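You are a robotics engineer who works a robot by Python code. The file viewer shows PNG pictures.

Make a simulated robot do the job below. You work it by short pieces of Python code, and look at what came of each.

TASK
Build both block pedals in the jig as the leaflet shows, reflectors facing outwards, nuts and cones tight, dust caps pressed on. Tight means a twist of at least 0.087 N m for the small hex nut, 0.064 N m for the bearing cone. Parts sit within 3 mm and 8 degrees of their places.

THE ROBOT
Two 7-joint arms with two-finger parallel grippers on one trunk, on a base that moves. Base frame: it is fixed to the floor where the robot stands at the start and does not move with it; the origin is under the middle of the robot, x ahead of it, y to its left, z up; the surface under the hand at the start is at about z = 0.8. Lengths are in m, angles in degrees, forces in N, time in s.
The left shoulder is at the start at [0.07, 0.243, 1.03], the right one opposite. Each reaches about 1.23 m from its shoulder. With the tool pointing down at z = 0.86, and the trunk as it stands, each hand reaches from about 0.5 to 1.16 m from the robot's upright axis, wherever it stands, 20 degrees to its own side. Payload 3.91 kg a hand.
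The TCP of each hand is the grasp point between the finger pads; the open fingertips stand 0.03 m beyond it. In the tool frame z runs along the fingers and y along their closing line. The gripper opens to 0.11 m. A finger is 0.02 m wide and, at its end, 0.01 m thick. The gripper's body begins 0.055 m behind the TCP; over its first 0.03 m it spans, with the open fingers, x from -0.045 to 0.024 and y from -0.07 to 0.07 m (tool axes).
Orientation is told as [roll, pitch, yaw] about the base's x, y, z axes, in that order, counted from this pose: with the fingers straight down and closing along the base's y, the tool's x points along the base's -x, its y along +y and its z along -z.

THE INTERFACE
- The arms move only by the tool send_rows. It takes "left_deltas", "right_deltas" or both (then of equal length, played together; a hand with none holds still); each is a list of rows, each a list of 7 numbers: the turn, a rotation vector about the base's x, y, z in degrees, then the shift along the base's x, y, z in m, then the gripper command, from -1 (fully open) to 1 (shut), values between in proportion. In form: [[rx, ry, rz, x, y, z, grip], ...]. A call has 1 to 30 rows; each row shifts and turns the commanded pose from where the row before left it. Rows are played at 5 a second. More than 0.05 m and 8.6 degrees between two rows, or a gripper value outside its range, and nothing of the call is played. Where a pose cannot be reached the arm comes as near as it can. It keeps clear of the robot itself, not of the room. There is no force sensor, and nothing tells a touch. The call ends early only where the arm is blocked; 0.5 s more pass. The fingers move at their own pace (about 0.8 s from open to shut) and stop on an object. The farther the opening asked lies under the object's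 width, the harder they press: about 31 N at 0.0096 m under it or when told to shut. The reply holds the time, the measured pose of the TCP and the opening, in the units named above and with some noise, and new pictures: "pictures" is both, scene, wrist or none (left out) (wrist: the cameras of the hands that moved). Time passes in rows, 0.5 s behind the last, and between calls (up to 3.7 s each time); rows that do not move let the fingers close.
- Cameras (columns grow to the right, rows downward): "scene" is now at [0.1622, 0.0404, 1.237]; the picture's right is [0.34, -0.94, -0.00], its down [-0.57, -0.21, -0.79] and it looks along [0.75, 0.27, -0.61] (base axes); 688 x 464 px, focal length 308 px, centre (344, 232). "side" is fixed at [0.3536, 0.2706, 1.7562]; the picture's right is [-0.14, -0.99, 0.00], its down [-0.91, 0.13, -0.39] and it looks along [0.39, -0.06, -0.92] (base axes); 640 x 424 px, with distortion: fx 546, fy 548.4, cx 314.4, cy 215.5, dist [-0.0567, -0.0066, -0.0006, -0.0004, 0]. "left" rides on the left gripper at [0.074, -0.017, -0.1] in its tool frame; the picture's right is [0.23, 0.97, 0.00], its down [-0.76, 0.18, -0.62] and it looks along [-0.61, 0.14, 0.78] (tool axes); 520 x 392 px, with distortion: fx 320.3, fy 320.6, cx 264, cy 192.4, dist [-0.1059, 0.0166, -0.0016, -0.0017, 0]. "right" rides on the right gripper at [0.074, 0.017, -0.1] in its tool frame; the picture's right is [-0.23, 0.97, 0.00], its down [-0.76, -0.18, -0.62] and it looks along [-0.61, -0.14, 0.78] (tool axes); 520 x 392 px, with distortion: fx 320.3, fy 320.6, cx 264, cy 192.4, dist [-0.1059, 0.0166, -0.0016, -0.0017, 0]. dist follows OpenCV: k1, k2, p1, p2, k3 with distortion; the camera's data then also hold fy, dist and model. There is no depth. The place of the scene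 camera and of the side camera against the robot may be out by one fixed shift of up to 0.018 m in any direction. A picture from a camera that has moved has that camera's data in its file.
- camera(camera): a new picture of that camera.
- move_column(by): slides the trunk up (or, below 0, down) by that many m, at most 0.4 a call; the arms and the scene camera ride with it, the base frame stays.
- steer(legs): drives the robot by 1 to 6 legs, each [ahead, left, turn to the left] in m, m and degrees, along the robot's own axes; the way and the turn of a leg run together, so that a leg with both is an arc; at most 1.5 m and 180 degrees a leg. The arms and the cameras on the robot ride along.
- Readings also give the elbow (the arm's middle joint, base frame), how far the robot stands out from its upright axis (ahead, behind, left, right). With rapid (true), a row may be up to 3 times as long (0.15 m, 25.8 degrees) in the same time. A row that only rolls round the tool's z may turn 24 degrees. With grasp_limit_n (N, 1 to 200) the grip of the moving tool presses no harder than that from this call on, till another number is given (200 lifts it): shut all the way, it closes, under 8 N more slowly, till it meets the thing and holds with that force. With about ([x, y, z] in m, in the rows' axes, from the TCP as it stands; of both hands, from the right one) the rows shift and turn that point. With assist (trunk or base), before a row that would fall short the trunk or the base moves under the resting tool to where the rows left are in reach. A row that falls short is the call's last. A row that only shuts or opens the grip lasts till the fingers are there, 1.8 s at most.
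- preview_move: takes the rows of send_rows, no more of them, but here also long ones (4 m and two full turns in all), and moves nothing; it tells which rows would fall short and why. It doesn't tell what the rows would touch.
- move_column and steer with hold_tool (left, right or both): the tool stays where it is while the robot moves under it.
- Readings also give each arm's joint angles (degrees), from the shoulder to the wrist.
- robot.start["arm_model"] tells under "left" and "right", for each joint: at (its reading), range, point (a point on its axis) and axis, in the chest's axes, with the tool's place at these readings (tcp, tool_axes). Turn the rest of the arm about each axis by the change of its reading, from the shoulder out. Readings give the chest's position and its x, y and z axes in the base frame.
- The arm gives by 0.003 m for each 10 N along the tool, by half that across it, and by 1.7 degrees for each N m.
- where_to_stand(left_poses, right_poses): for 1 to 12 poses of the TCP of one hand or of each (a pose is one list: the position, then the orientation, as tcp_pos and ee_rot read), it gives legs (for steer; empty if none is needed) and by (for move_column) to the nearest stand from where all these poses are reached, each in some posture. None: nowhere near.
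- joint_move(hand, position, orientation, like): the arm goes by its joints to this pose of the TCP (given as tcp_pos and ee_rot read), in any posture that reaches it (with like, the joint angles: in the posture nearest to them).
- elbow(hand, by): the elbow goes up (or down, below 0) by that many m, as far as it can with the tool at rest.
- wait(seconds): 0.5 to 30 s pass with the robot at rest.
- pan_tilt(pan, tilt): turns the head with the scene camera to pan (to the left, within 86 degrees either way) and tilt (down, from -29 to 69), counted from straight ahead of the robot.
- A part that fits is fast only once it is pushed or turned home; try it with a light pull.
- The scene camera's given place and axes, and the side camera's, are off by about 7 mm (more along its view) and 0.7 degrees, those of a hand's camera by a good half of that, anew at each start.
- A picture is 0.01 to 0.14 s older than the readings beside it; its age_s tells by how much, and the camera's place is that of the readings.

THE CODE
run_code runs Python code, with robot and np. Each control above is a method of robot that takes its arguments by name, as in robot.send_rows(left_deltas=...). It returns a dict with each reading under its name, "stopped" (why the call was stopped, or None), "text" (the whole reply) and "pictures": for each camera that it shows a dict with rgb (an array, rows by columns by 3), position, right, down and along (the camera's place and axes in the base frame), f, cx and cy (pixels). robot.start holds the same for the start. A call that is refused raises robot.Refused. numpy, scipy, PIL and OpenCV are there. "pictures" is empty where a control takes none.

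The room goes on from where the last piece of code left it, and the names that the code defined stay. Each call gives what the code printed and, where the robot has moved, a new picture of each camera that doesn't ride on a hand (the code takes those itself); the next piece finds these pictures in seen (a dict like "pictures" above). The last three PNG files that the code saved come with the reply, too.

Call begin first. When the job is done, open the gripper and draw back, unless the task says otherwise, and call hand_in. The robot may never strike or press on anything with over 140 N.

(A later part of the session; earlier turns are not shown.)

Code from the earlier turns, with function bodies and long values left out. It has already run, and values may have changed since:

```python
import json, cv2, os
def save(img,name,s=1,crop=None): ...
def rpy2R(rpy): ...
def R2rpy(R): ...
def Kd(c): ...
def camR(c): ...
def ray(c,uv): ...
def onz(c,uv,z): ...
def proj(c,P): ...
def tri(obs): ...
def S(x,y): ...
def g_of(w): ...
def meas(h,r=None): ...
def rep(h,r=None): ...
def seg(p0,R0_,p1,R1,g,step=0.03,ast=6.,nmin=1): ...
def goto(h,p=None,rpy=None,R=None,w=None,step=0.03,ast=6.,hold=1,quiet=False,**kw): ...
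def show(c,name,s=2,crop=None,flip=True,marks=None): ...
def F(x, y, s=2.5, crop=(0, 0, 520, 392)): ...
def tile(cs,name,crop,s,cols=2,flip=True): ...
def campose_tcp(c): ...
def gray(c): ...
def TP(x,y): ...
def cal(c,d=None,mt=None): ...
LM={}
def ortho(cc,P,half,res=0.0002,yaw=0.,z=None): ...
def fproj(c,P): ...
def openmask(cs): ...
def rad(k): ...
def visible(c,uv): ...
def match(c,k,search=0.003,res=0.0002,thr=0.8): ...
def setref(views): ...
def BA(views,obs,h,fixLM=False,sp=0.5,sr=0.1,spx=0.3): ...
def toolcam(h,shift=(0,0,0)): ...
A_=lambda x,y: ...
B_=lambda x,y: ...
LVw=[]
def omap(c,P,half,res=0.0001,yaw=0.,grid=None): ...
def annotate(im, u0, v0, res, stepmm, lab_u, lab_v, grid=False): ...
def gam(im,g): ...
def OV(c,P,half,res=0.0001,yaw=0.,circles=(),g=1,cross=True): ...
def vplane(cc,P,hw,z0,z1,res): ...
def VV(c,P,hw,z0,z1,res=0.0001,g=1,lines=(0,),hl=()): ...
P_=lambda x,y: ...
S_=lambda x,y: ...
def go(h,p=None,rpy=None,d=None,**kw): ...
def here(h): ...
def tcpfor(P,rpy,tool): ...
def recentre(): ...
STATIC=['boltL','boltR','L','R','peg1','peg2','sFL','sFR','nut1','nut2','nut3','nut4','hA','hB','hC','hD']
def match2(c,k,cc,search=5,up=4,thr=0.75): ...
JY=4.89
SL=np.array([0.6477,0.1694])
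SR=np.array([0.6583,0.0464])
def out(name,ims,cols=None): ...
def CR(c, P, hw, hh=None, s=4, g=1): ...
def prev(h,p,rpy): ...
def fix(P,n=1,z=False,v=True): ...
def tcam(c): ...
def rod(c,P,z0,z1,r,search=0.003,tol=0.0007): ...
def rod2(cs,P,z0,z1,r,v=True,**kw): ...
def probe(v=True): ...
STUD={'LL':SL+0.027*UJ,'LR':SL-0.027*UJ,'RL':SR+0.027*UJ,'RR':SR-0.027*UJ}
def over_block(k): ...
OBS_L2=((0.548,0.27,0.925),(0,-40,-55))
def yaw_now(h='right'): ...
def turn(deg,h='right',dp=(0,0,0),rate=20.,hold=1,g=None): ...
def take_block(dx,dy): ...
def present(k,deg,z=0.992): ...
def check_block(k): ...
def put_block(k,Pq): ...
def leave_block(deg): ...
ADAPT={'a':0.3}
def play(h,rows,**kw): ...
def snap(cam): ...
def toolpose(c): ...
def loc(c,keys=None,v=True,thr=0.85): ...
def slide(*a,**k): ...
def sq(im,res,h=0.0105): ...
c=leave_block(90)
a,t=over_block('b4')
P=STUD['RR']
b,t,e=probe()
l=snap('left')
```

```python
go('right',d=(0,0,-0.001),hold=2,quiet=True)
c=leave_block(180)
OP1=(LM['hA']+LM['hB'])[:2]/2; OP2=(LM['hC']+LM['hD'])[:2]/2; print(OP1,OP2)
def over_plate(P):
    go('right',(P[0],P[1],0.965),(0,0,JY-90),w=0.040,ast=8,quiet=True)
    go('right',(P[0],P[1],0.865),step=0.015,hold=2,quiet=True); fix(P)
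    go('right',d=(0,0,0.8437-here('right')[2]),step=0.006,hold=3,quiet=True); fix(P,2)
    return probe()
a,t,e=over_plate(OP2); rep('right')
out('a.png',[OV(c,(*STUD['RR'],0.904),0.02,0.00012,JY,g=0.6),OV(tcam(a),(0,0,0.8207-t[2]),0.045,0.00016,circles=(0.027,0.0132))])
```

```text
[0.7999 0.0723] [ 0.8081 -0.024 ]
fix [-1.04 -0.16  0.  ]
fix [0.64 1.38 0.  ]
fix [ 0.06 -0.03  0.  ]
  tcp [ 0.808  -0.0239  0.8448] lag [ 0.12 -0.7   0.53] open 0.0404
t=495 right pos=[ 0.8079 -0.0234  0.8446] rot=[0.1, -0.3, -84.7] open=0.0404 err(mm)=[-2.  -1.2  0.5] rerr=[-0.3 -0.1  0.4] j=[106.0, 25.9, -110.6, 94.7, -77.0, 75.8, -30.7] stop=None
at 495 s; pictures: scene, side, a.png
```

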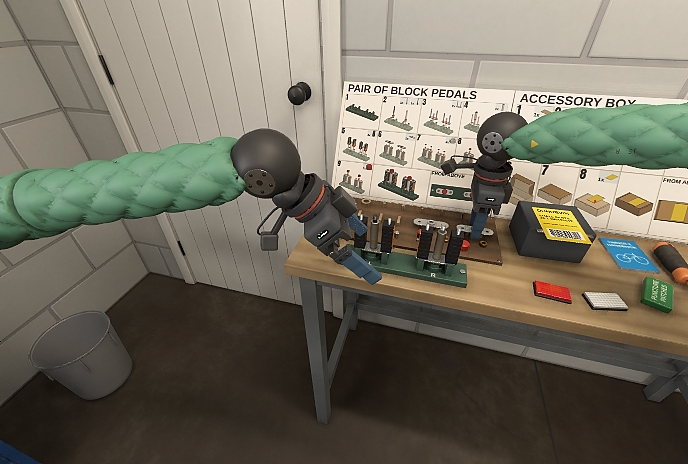

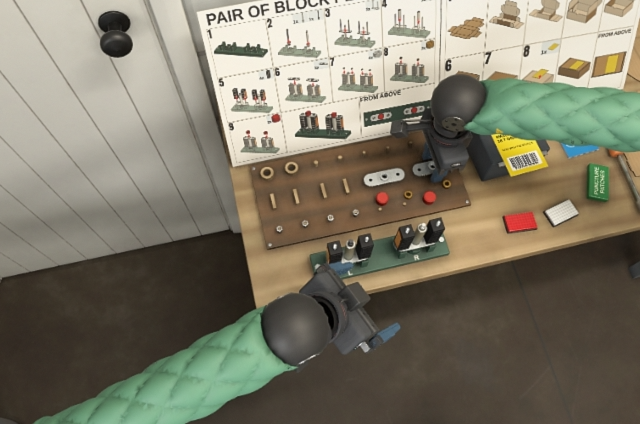

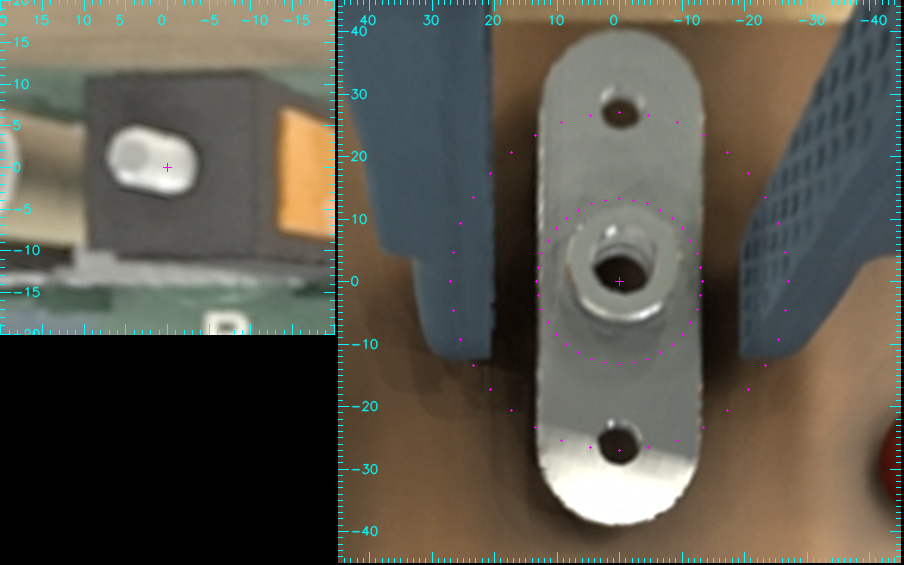

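```python
go('right',d=(0,-0.0005,-0.0008),w=0.031,hold=3,quiet=True)
go('right',w=0.0,hold=5)
for k in('hC','hD'): STATIC.remove(k)
a,t,e=probe()
go('right',d=(0,0,0.015),step=0.004,quiet=True)
go('right',d=(0,0,0.105),step=0.02,quiet=True)
go('right',(SR[0],SR[1],0.965),step=0.025,hold=2,quiet=True)
go('right',d=(0,0,0.949-here('right')[2]),step=0.004,hold=3,quiet=True); fix(SR+[0.0001,0.0002],2)
b,t2,e=probe(); l=snap('left'); loc(l); zo=0.8207-t[2]; print(zo)
def plate_view(c,P,z,yaw):
    im=OV(c,(*P,z),0.042,0.00012,yaw); n=im.shape[0]//2
    for s in(-1,1): cv2.circle(im,(n,n+int(round(s*0.027/0.00012))),25,(255,0,255),1)
    return im[:,n-170:n+170]
out('a.png',[plate_view(tcam(a),(0,0),zo,0),plate_view(b,SR,t2[2]+zo,JY-90),plate_view(b,SR,0.9145,JY-90),VV(l,SR,0.04,0.895,0.94,0.00012)])
```

```text
t=498 right pos=[ 0.808  -0.0248  0.844 ] rot=[0.2, 0.0, -84.6] open=0.0257 err(mm)=[-1.9 -2.1  0.7] rerr=[ 0.  -0.2  0.5] j=[105.9, 26.1, -110.5, 94.8, -77.1, 75.5, -30.8] stop=None
  tcp [ 0.8083 -0.0238  0.8427] lag [ 0.39  0.67 -0.92] open 0.0257
fix [-0.47  0.08  0.  ]
fix [0.02 0.47 0.  ]
  tcp [0.6586 0.047  0.9483] lag [ 0.82 -0.56 -0.76] open 0.0257
left loc d [ 2.26 -1.01  0.22  0.02 -0.03 -0.  ] {'boltL': 0.08, 'R': 0.11}
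-0.021990297067217446
at 506 s; pictures: scene, side, a.png
```

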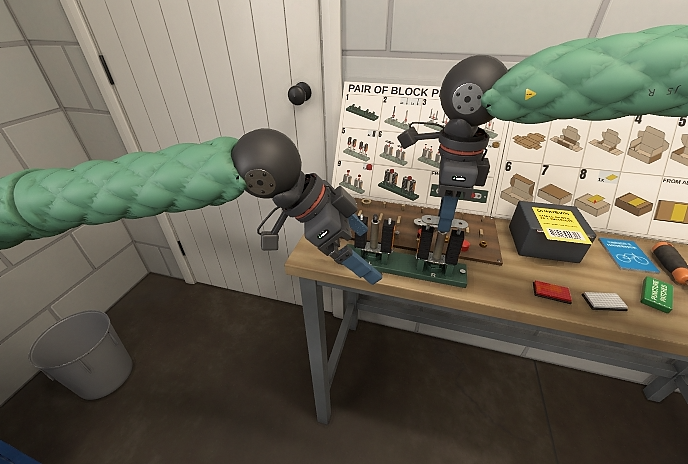

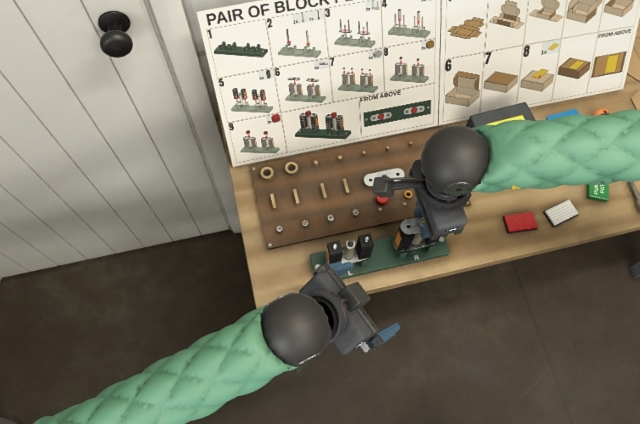

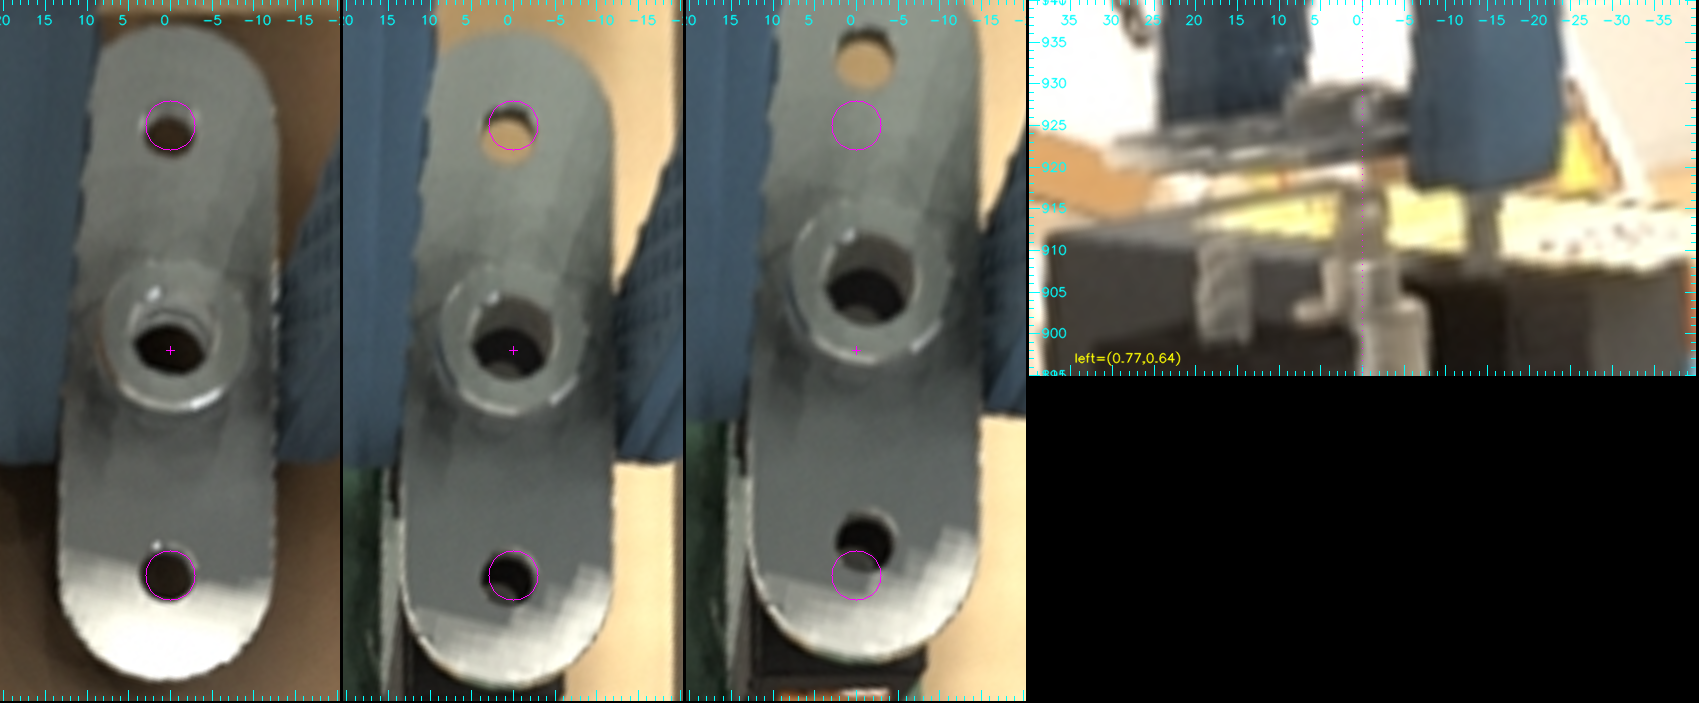

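```python
go('right',d=(-0.0004,0,0),hold=1,quiet=True)
Pq=SR+[-0.0001,0.0004]
ok,c=slide(Pq,[0.943,0.938,0.933],step=0.0015,lim=0.8)
ims=[plate_view(tcam(c),(0,0),-0.023,0)]
if ok: ok,c=slide(Pq,[0.9305,0.9285],step=0.001,lim=0.8)
l=snap('left'); loc(l,v=False)
out('a.png',ims+[plate_view(tcam(c),(0,0),-0.023,0),VV(l,SR,0.04,0.88,0.93,0.00012)])
```

```text
tcp [0.6585 0.0459 0.9426] lag [ 0.85 -1.86 -0.38] open 0.0257
  tcp [0.658  0.0474 0.9391] lag [ 0.57 -1.07  1.06] open 0.0257
held back
at 510 s; pictures: scene, side, a.png
```

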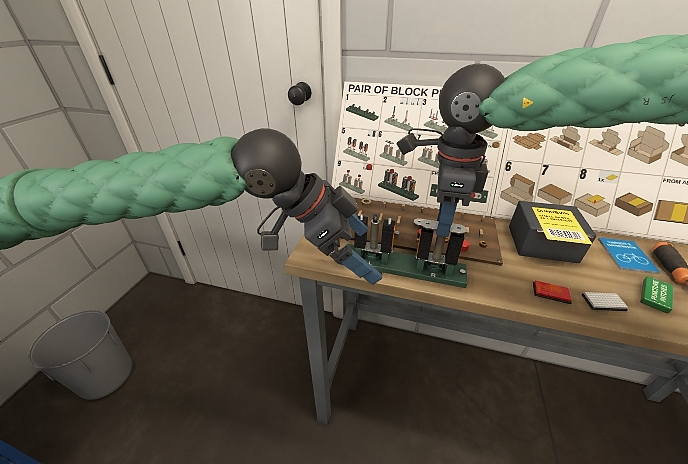

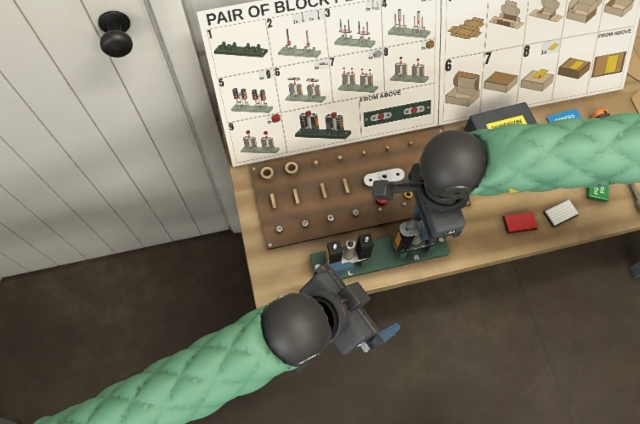

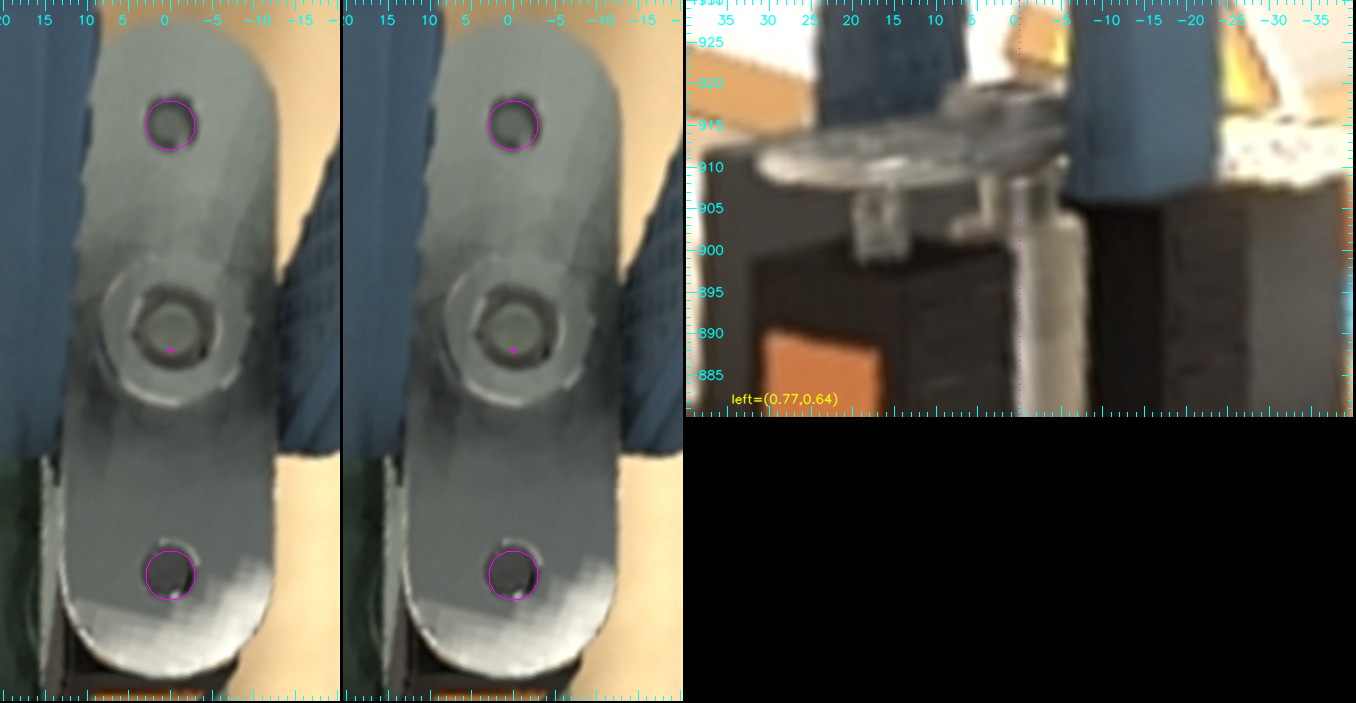

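```python
ok,c=slide(Pq,[0.934,0.931,0.9285],step=0.001,lim=2.0,recentre=False)
l=snap('left'); loc(l,v=False); print(c.get('nlm'))
out('a.png',[plate_view(tcam(c),(0,0),-0.023,0),VV(l,SR,0.04,0.88,0.93,0.00012)])
```

```text
tcp [0.6582 0.0472 0.9343] lag [ 0.78 -1.26  0.29] open 0.0257
  tcp [0.6575 0.0481 0.932 ] lag [ 0.1 -0.4  1. ] open 0.0257
  tcp [0.6572 0.0477 0.9298] lag [-0.24 -0.77  1.29] open 0.0257
2
at 514 s; pictures: scene, side, a.png
```

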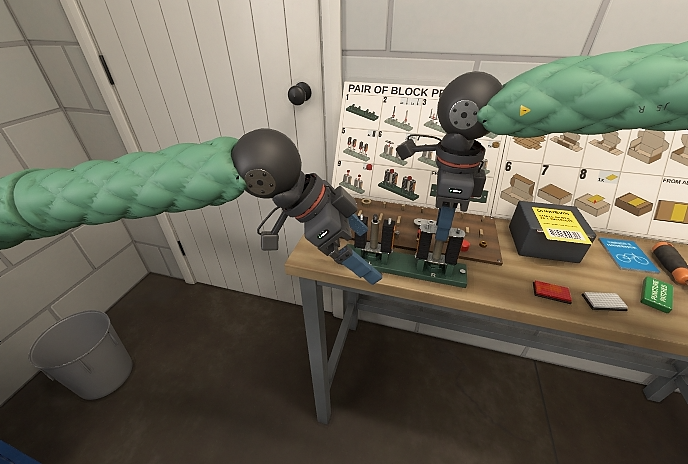

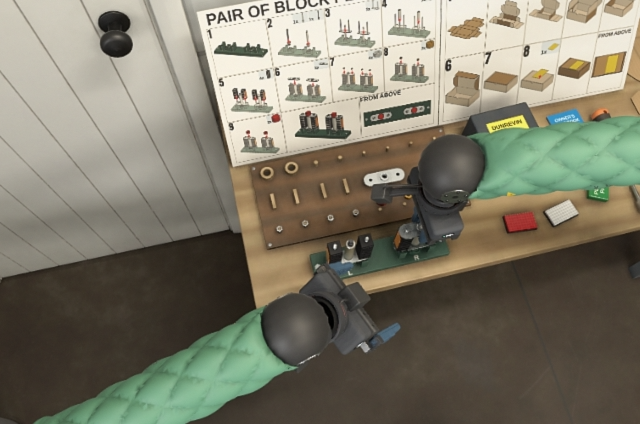

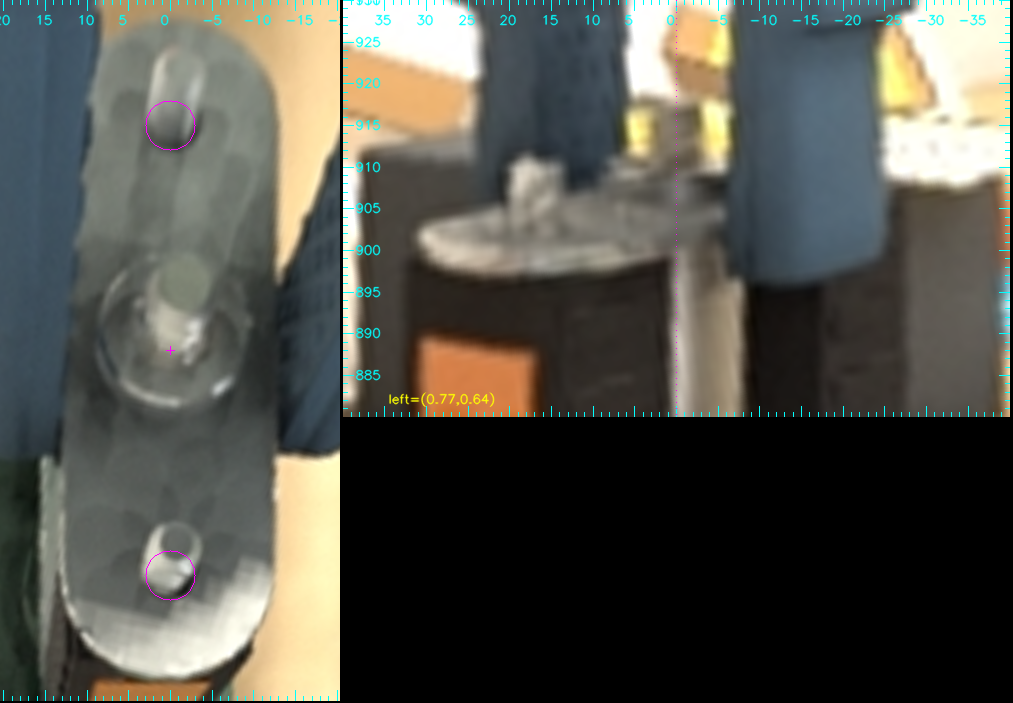

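```python
ADAPT['a']=0
go('right',d=(0,0,-0.0015),hold=2,quiet=True); l1=snap('left'); loc(l1,v=False)
go('right',d=(0,0,0.002),hold=1,quiet=True)
go('right',w=0.040,hold=4,quiet=True); ADAPT['a']=0.3
go('right',d=(0,0,0.04),step=0.012,quiet=True)
l2=snap('left'); loc(l2,v=False)
a,t,e=over_plate(OP1); rep('right')
go('left',*OBS_L2,quiet=True)
out('a.png',[VV(l1,SR,0.04,0.885,0.925,0.00014),VV(l2,SR,0.04,0.885,0.925,0.00014),plate_view(tcam(a),(0,0),0.8207-t[2],0)[::2,::2]])
```

```text
fix [ 1.14 -0.24  0.  ]
fix [-0.44  0.69  0.  ]
fix [-0.45  0.62  0.  ]
  tcp [0.7992 0.0729 0.8448] lag [-0.12 -0.54  0.88] open 0.0401
t=526 right pos=[0.7994 0.0739 0.8437] rot=[0.2, -0.1, -84.6] open=0.0401 err(mm)=[-2.1 -0.3  0.2] rerr=[-0.1 -0.2  0.5] j=[105.7, 17.3, -109.8, 90.7, -75.3, 74.9, -26.4] stop=None
at 527 s; pictures: scene, side, a.png
```

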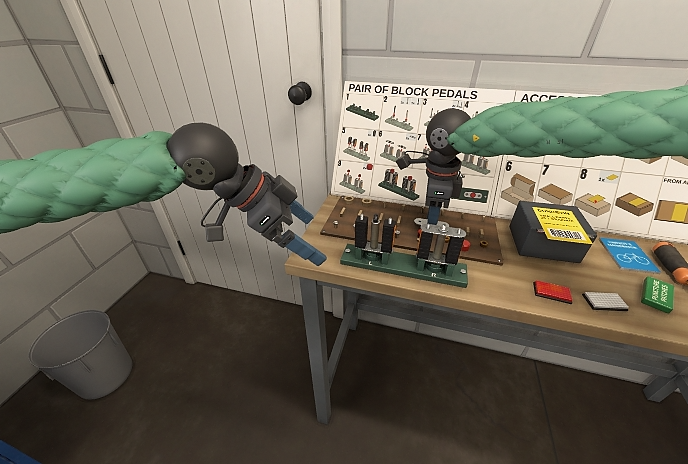

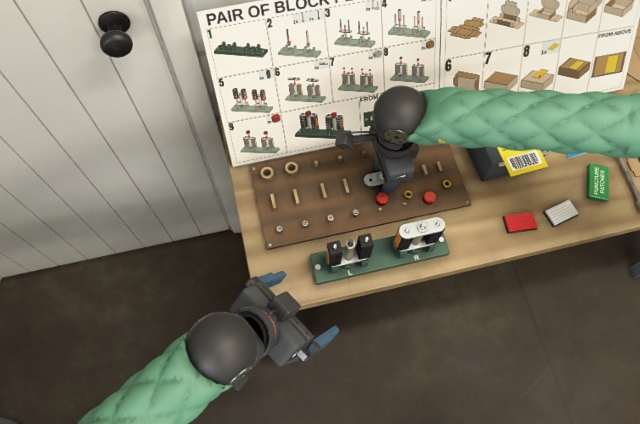

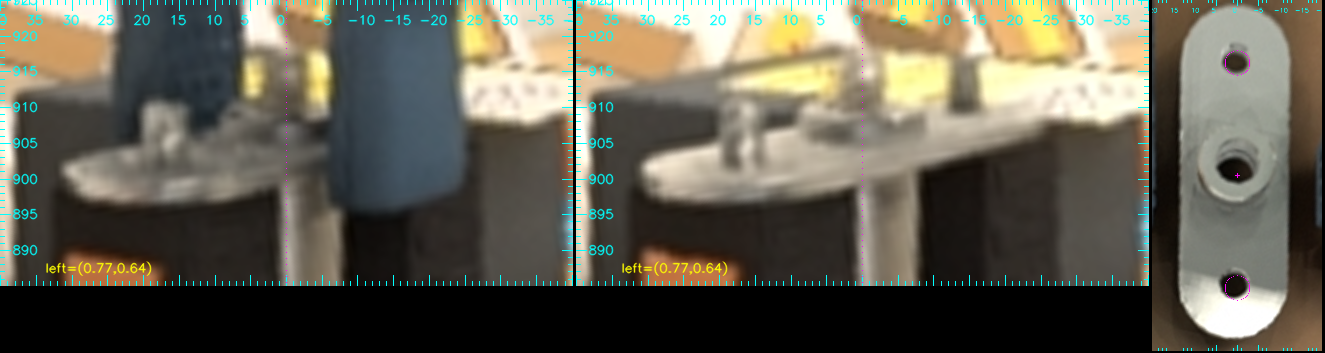

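```python
go('right',d=(0.0005,-0.0004,-0.0008),w=0.031,hold=3,quiet=True)
go('right',w=0.0,hold=5)
a,t,e=probe()
for k in('hA','hB'): STATIC.remove(k)
go('right',d=(0,0,0.015),step=0.004,quiet=True)
go('right',d=(0,0,0.105),step=0.02,quiet=True)
go('right',(SL[0],SL[1],0.965),step=0.025,hold=2,quiet=True)
go('right',d=(0,0,0.949-here('right')[2]),step=0.004,hold=3,quiet=True); fix(SL+[0.0001,0.0004],2)
b,t2,e=probe(); l=snap('left'); loc(l); zo=0.8207-t[2]; print(zo,b['nlm'])
out('a.png',[plate_view(tcam(b),(0,0),-0.023,0),plate_view(b,SL,t2[2]-0.023,JY-90),VV(l,SL,0.04,0.895,0.94,0.00012)])
```

```text
t=530 right pos=[0.799  0.0715 0.8437] rot=[0.1, -0.1, -84.5] open=0.0259 err(mm)=[-3.  -2.3  1. ] rerr=[-0.1 -0.1  0.6] j=[105.6, 17.3, -109.8, 90.6, -75.3, 75.1, -26.5] stop=None
  tcp [0.7998 0.0721 0.8437] lag [ 0.24 -0.28  0.49] open 0.0259
fix [-0.29  2.18  0.  ]
fix [-0.1  -0.15  0.  ]
  tcp [0.6479 0.1699 0.9494] lag [ 0.47 -1.32 -0.09] open 0.0259
left loc d [ 1.42 -1.99  0.2   0.09 -0.05 -0.05] {'R': 0.19, 'sFL': 0.16}
-0.02302871979863108 4
at 538 s; pictures: scene, side, a.png
```

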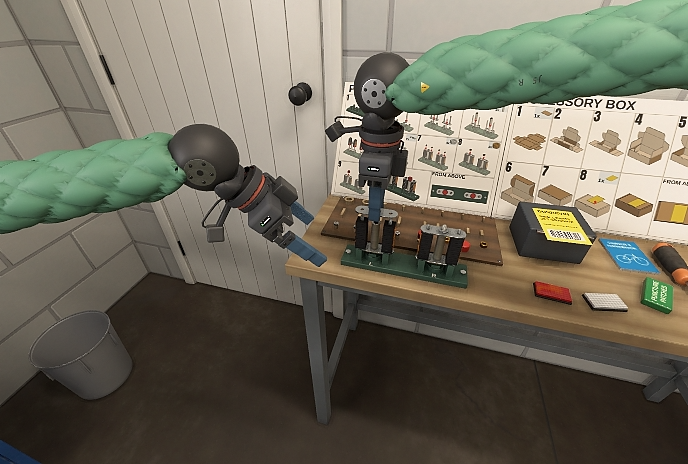

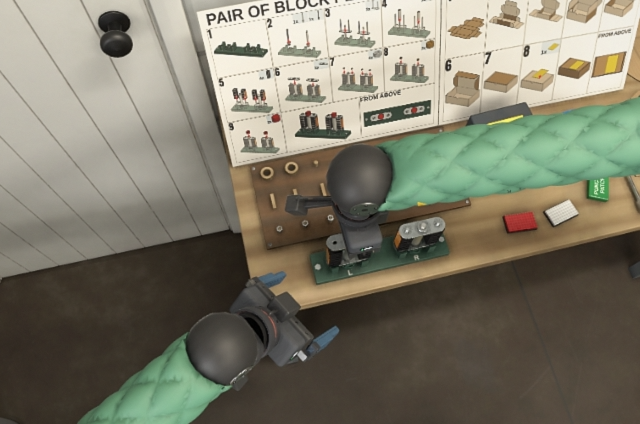

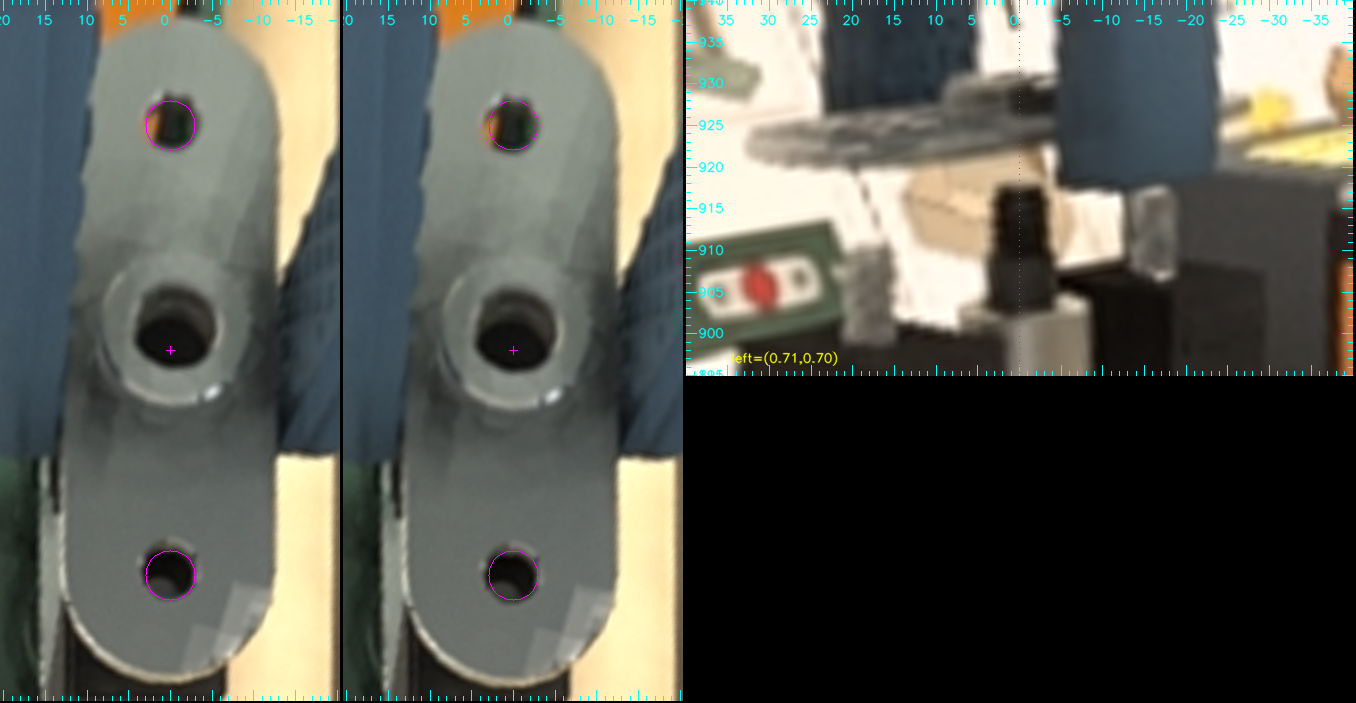

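```python
go('right',d=(-0.0003,-0.0004,0),hold=1,quiet=True)
ok,c=slide(SL,[0.943,0.9385],step=0.0015,lim=2.0,recentre=False)
l=snap('left'); loc(l,v=False)
out('a.png',[plate_view(tcam(c),(0,0),-0.023,0),VV(l,SL,0.04,0.89,0.93,0.00012)])
```

```text
tcp [0.6479 0.1696 0.9429] lag [ 0.75 -1.47 -0.14] open 0.0259
  tcp [0.6479 0.1694 0.938 ] lag [ 0.73 -1.71 -0.47] open 0.0259
at 541 s; pictures: scene, side, a.png
```

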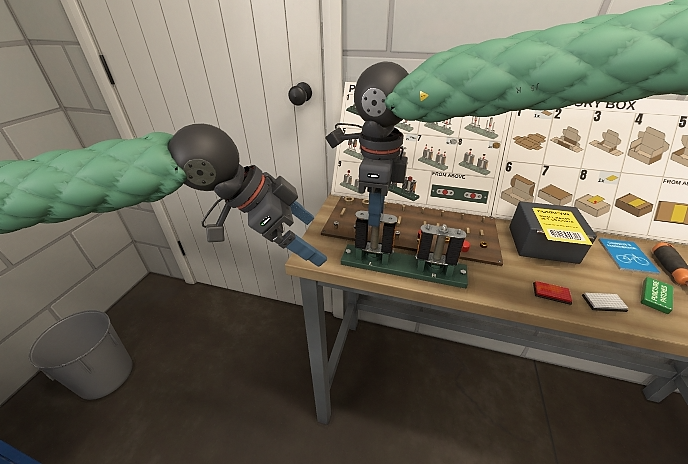

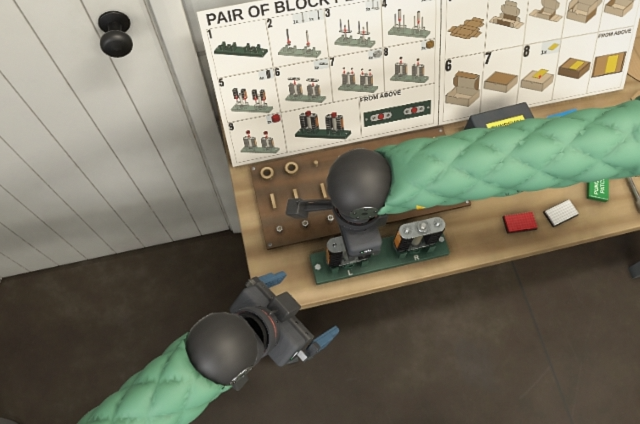

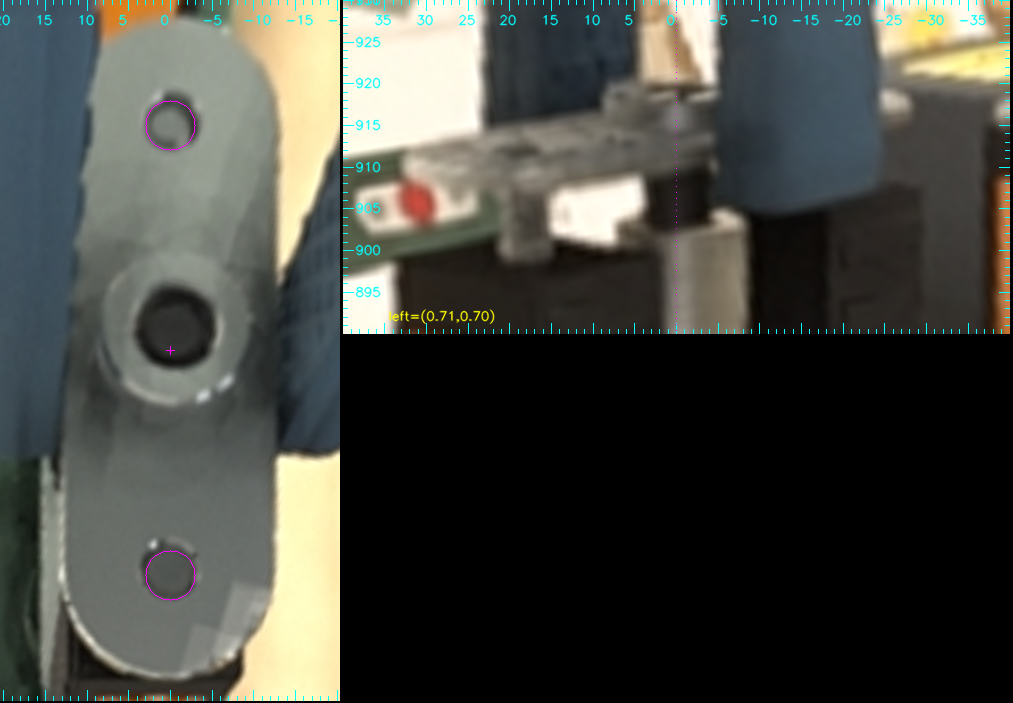

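```python
ok,c=slide(SL,[0.933,0.930,0.9275],step=0.001,lim=2.5,recentre=False)
ADAPT['a']=0
go('right',d=(0,0,0.002),hold=1,quiet=True)
go('right',w=0.040,hold=4,quiet=True); ADAPT['a']=0.3
go('right',d=(0,0,0.04),step=0.012,w=0.11,quiet=True)
l2=snap('left'); loc(l2,v=False)
go('right',(0.66,0.175,0.965),(0,0,JY),ast=8,hold=3,quiet=True); t1=snap('right'); loc(t1)
go('right',(0.675,0.05,0.965),hold=3,quiet=True); t2=snap('right'); loc(t2)
go('right',(0.755,0.16,0.96),quiet=True)
go('right',(0.755,0.16,0.875),step=0.015,w=0.07,hold=3,quiet=True); n1=snap('right'); loc(n1)
go('right',(0.75,0.255,0.875),hold=3,quiet=True); n2=snap('right'); loc(n2)
out('a.png',[OV(t1,(*SL,0.9145),0.042,0.00014,JY,circles=(0.027,))[180:420],OV(t2,(*SR,0.9145),0.042,0.00014,JY,circles=(0.027,))[180:420],VV(l2,SL,0.04,0.89,0.925,0.00014)],cols=3)
out('b.png',[OV(c,LM[k],0.009,0.00005,0,circles=(0.005,0.0025)) for k,c in(('nut1',n2),('nut2',n2),('nut3',n1),('nut4',n1))]+[VV(LVw[-1],LM['nut1'],0.009,0.803,0.83,0.000075)])
```

```text
tcp [0.648  0.1701 0.9327] lag [ 0.83 -1.   -0.26] open 0.0259
  tcp [0.6476 0.1701 0.93  ] lag [ 0.4  -0.98 -0.02] open 0.0259
  tcp [0.6478 0.1693 0.9284] lag [ 0.59 -1.86  0.94] open 0.0259
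right loc d [ 0.98 -0.36 -0.73  0.06  0.02 -0.12] {'boltL': 0.22, 'L': 0.09, 'R': 0.06, 'peg1': 0.28, 'sFL': 0.16, 'nut2': 0.13, 'nut4': 0.19}
right loc d [ 1.36 -0.01 -1.06  0.06  0.01 -0.02] {'boltR': 0.52, 'peg1': 0.52, 'peg2': 0.34, 'nut2': 0.22, 'nut3': 0.06}
right loc d [ 0.16 -0.27  0.03 -0.01 -0.   -0.03] {'peg1': 0.22, 'peg2': 0.17, 'nut2': 0.06, 'nut3': 0.1, 'nut4': 0.09}
right loc d [ 0.15 -0.84  0.33  0.01  0.   -0.05] {'nut2': 0.09, 'nut3': 0.05, 'nut4': 0.15}
at 558 s; pictures: scene, side, a.png, b.png
```

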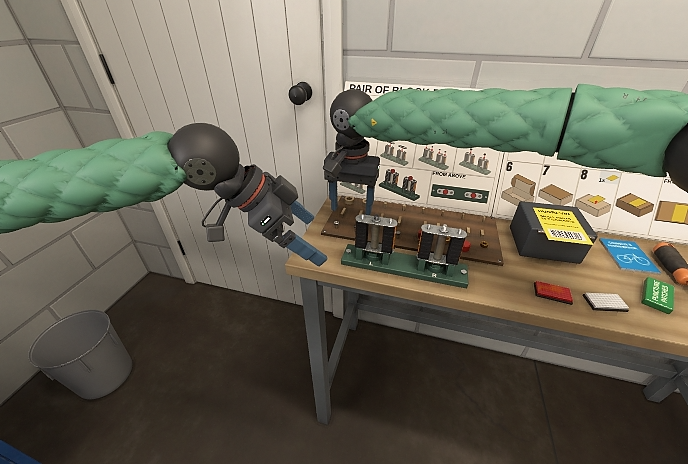

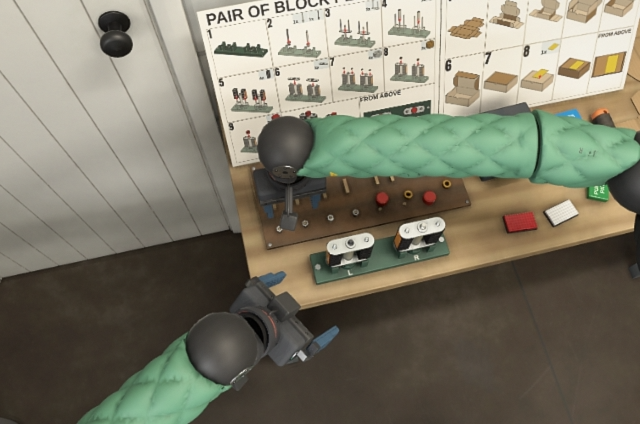

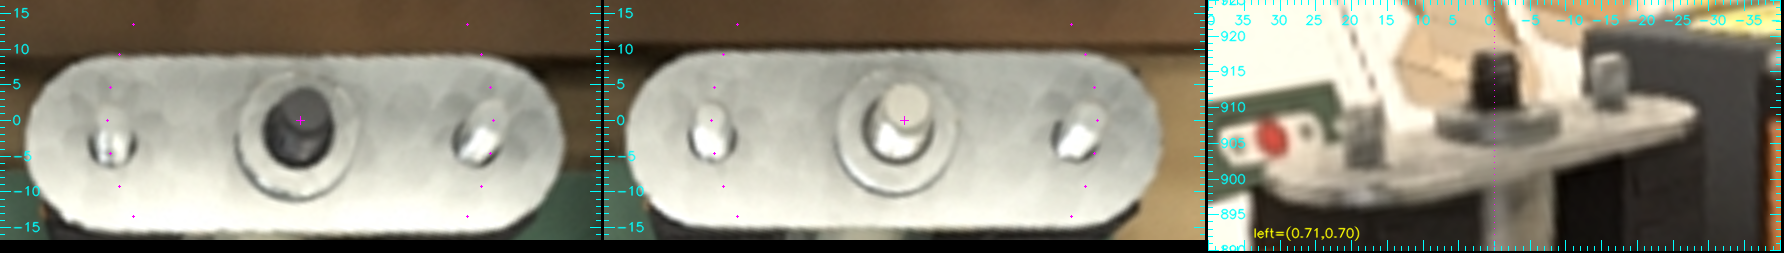

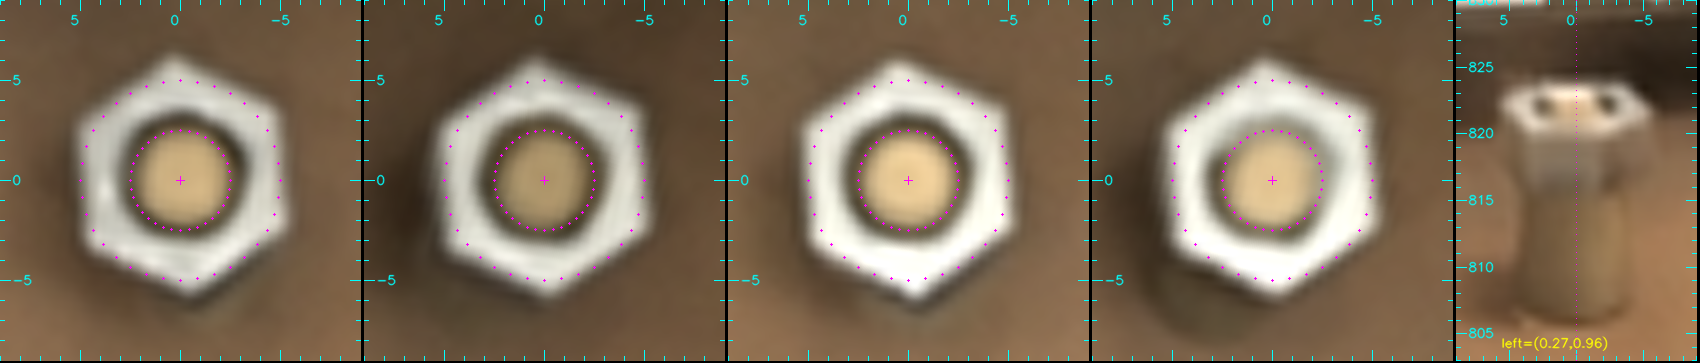

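```python
OBS_L3=((0.578,0.295,0.905),(0,-48,-63)); OBS_R3=((0.545,0.165,0.905),(0,-48,-68))
go('right',(0.75,0.24,0.96),w=0.024,quiet=True)
t=prev('left',*OBS_L3); print(t)
if 'every' in t: go('left',*OBS_L3,w=0.09)
def over_nut(k):
    P=LM[k][:2]
    go('right',(P[0],P[1],0.96),(0,0,JY),w=0.024,ast=8,quiet=True)
    go('right',(P[0],P[1],0.868),step=0.015,hold=2,quiet=True); fix((*P,0.868),z=True)
    go('right',d=(0,0,-0.018),step=0.005,hold=3,quiet=True); fix((*P,0.8497),2,z=True)
    a,t,e=probe(); print(a.get('nlm')); return a,t
def hexv(c,z,half=0.012,res=0.00006,r=(0.005,),g=1): return OV(tcam(c),(0,0,z),half,res,circles=r,g=g)
a,t=over_nut('nut1'); rep('right')
out('a.png',[CR(a,LM['nut1'],70,60,3),hexv(a,0.8237-t[2],0.016,0.00008)])
```

```text
every row is in reach
t=560 left pos=[0.5792 0.2939 0.9055] rot=[0.0, -48.2, -63.1] open=0.09 err(mm)=[ 0.5 -1.9  2.9] rerr=[-0.2 -0.1 -0.1] j=[65.4, 83.7, -63.0, 135.0, 102.3, -46.8, -17.3] stop=None
fix [0.08 1.28 0.04]
fix [-0.33  0.51 -0.87]
fix [ 0.39 -0.01  0.28]
  tcp [0.724  0.2815 0.8497] lag [ 0.41 -1.52  0.05] open 0.0243
4
t=567 right pos=[0.7239 0.2825 0.8489] rot=[0.1, 0.1, 5.0] open=0.0243 err(mm)=[-1.5 -1.3 -0.4] rerr=[0.1 0.1 0.1] j=[99.2, 0.1, -99.3, 83.0, -80.1, 81.5, -103.7] stop=None
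at 567 s; pictures: scene, side, a.png
```

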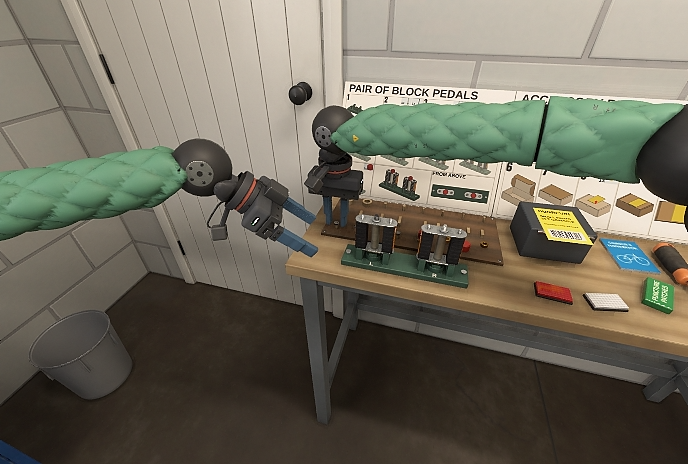

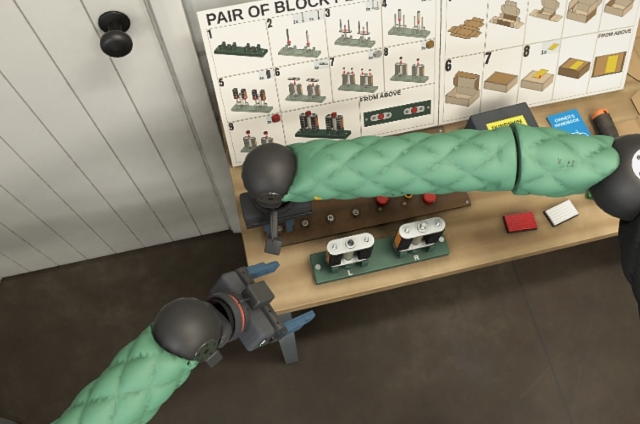

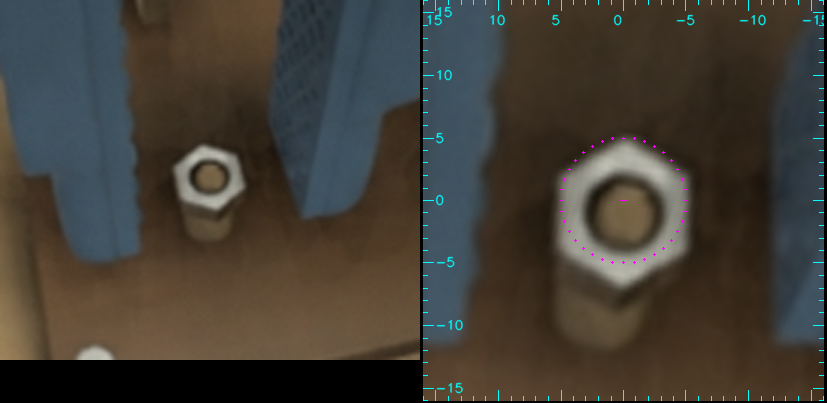

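```python
go('right',d=(-0.0010,-0.0001,0),w=0.015,hold=3,quiet=True)
go('right',w=0.0,hold=5)
STATIC.remove('nut1')
go('right',d=(0,0,0.01),step=0.003,quiet=True)
go('right',d=(0,0,0.10),step=0.02,quiet=True)
STUD['LL']=np.array([0.6453,0.1961]); STUD['LR']=np.array([0.6501,0.1425])
P=STUD['LL']
go('right',(P[0],P[1],0.96),step=0.025,hold=1,quiet=True)
turn(-90,rate=15)
go('right',d=(0,0,0.9495-here('right')[2]),step=0.004,hold=3,quiet=True); fix(P,2)
b,t,e=probe(); l=snap('left'); loc(l)
out('a.png',[hexv(b,-0.026),OV(b,(*P,0.9145),0.012,0.00006,JY-90,circles=(0.0025,)),VV(l,P,0.025,0.895,0.93,0.00008)])
show(l,'b.png',2,(60,0,460,250))
```

```text
t=570 right pos=[0.722  0.2838 0.8493] rot=[-0.1, 0.0, 5.0] open=0.0092 err(mm)=[-2.4  0.1  0. ] rerr=[-0.1 -0.   0.1] j=[99.2, 0.1, -99.3, 83.2, -80.1, 81.7, -103.4] stop=None
fix [-1.24  1.07  0.  ]
fix [0.74 0.12 0.  ]
  tcp [0.6446 0.1959 0.9494] lag [ 0.02 -0.89 -0.27] open 0.0092
left loc d [ 0.24  0.1  -0.03  0.   -0.    0.01] {'R': 0.02}
at 579 s; pictures: scene, side, a.png, b.png
```

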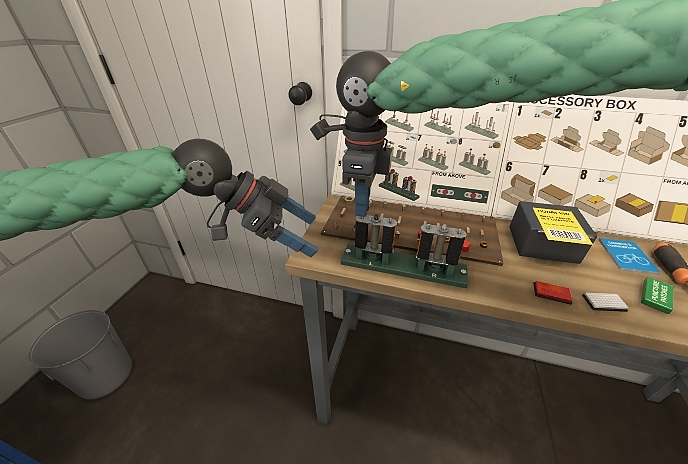

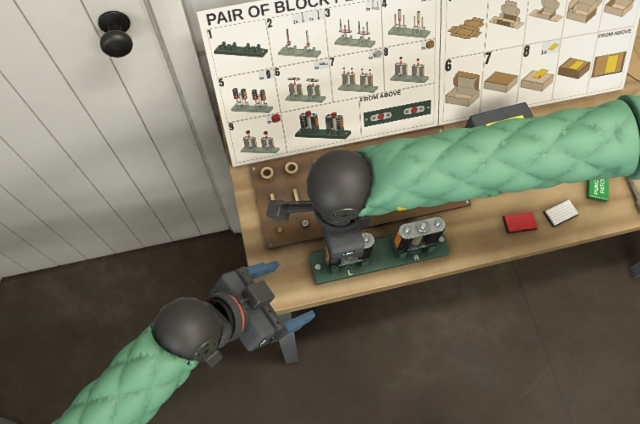

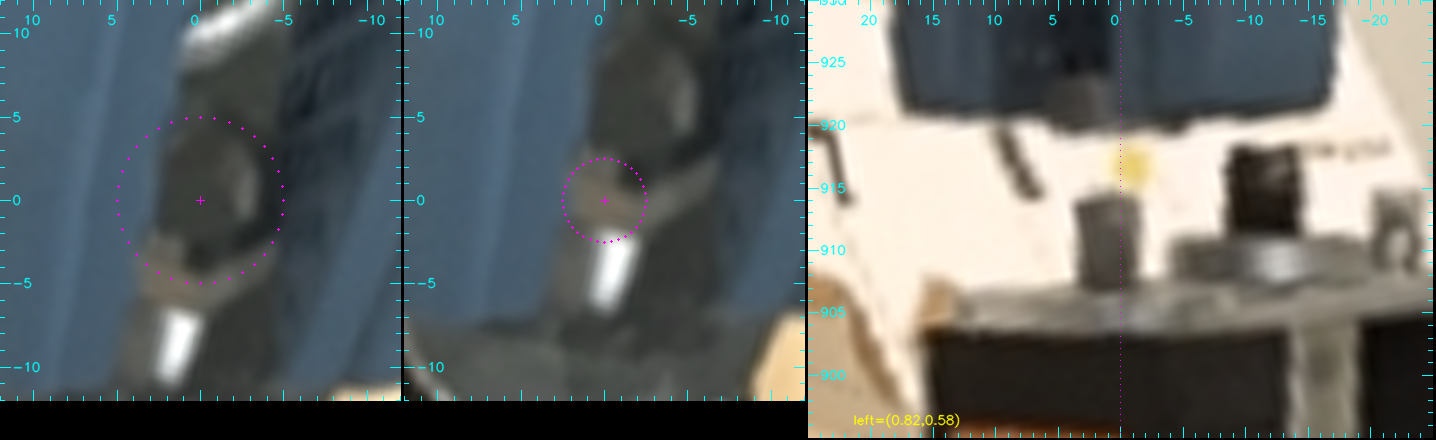

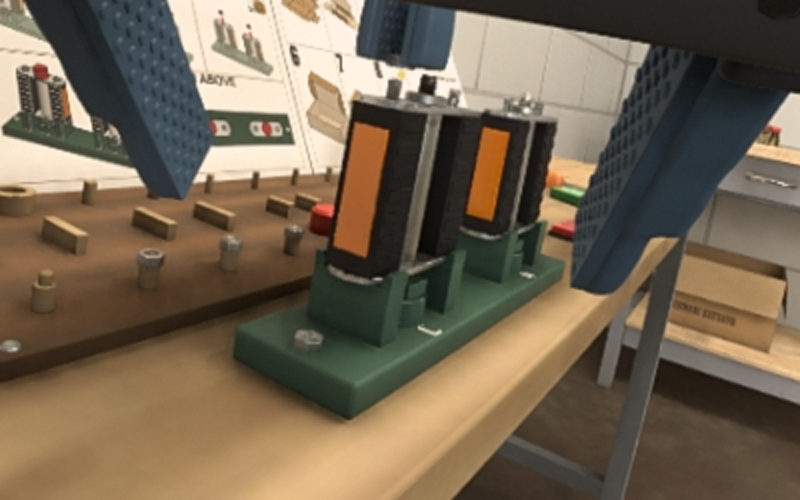

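```python
ADAPT['a']=0
def side(P,l0=None,z0=0.900,z1=0.926,hw=0.02,res=0.00008,g=0.75):
    l=snap('left'); l['d']=SD['d']; l['off']=SD['off']; return VV(l,P,hw,z0,z1,res,g=g)
SD={'d':l['d'],'off':l['off']}
turn(30,rate=10)
go('right',d=(0.0007,0.0004,-0.003),step=0.0015,hold=3,quiet=True)
ims=[side(P)]; probe()
for dz in(-0.002,-0.0015,-0.0015):
    go('right',d=(0,0,dz),step=0.0008,hold=3,quiet=True); ims.append(side(P)); probe()
out('a.png',ims,cols=2)
```

```text
tcp [0.6465 0.196  0.9467] lag [ 1.19 -1.19  0.02] open 0.0092
  tcp [0.6463 0.1961 0.9445] lag [ 0.98 -1.08 -0.21] open 0.0092
  tcp [0.6463 0.1971 0.9429] lag [ 0.95 -0.12 -0.28] open 0.0092
  tcp [0.6461 0.1962 0.9414] lag [ 0.84 -1.01 -0.32] open 0.0092
at 584 s; pictures: scene, side, a.png
```

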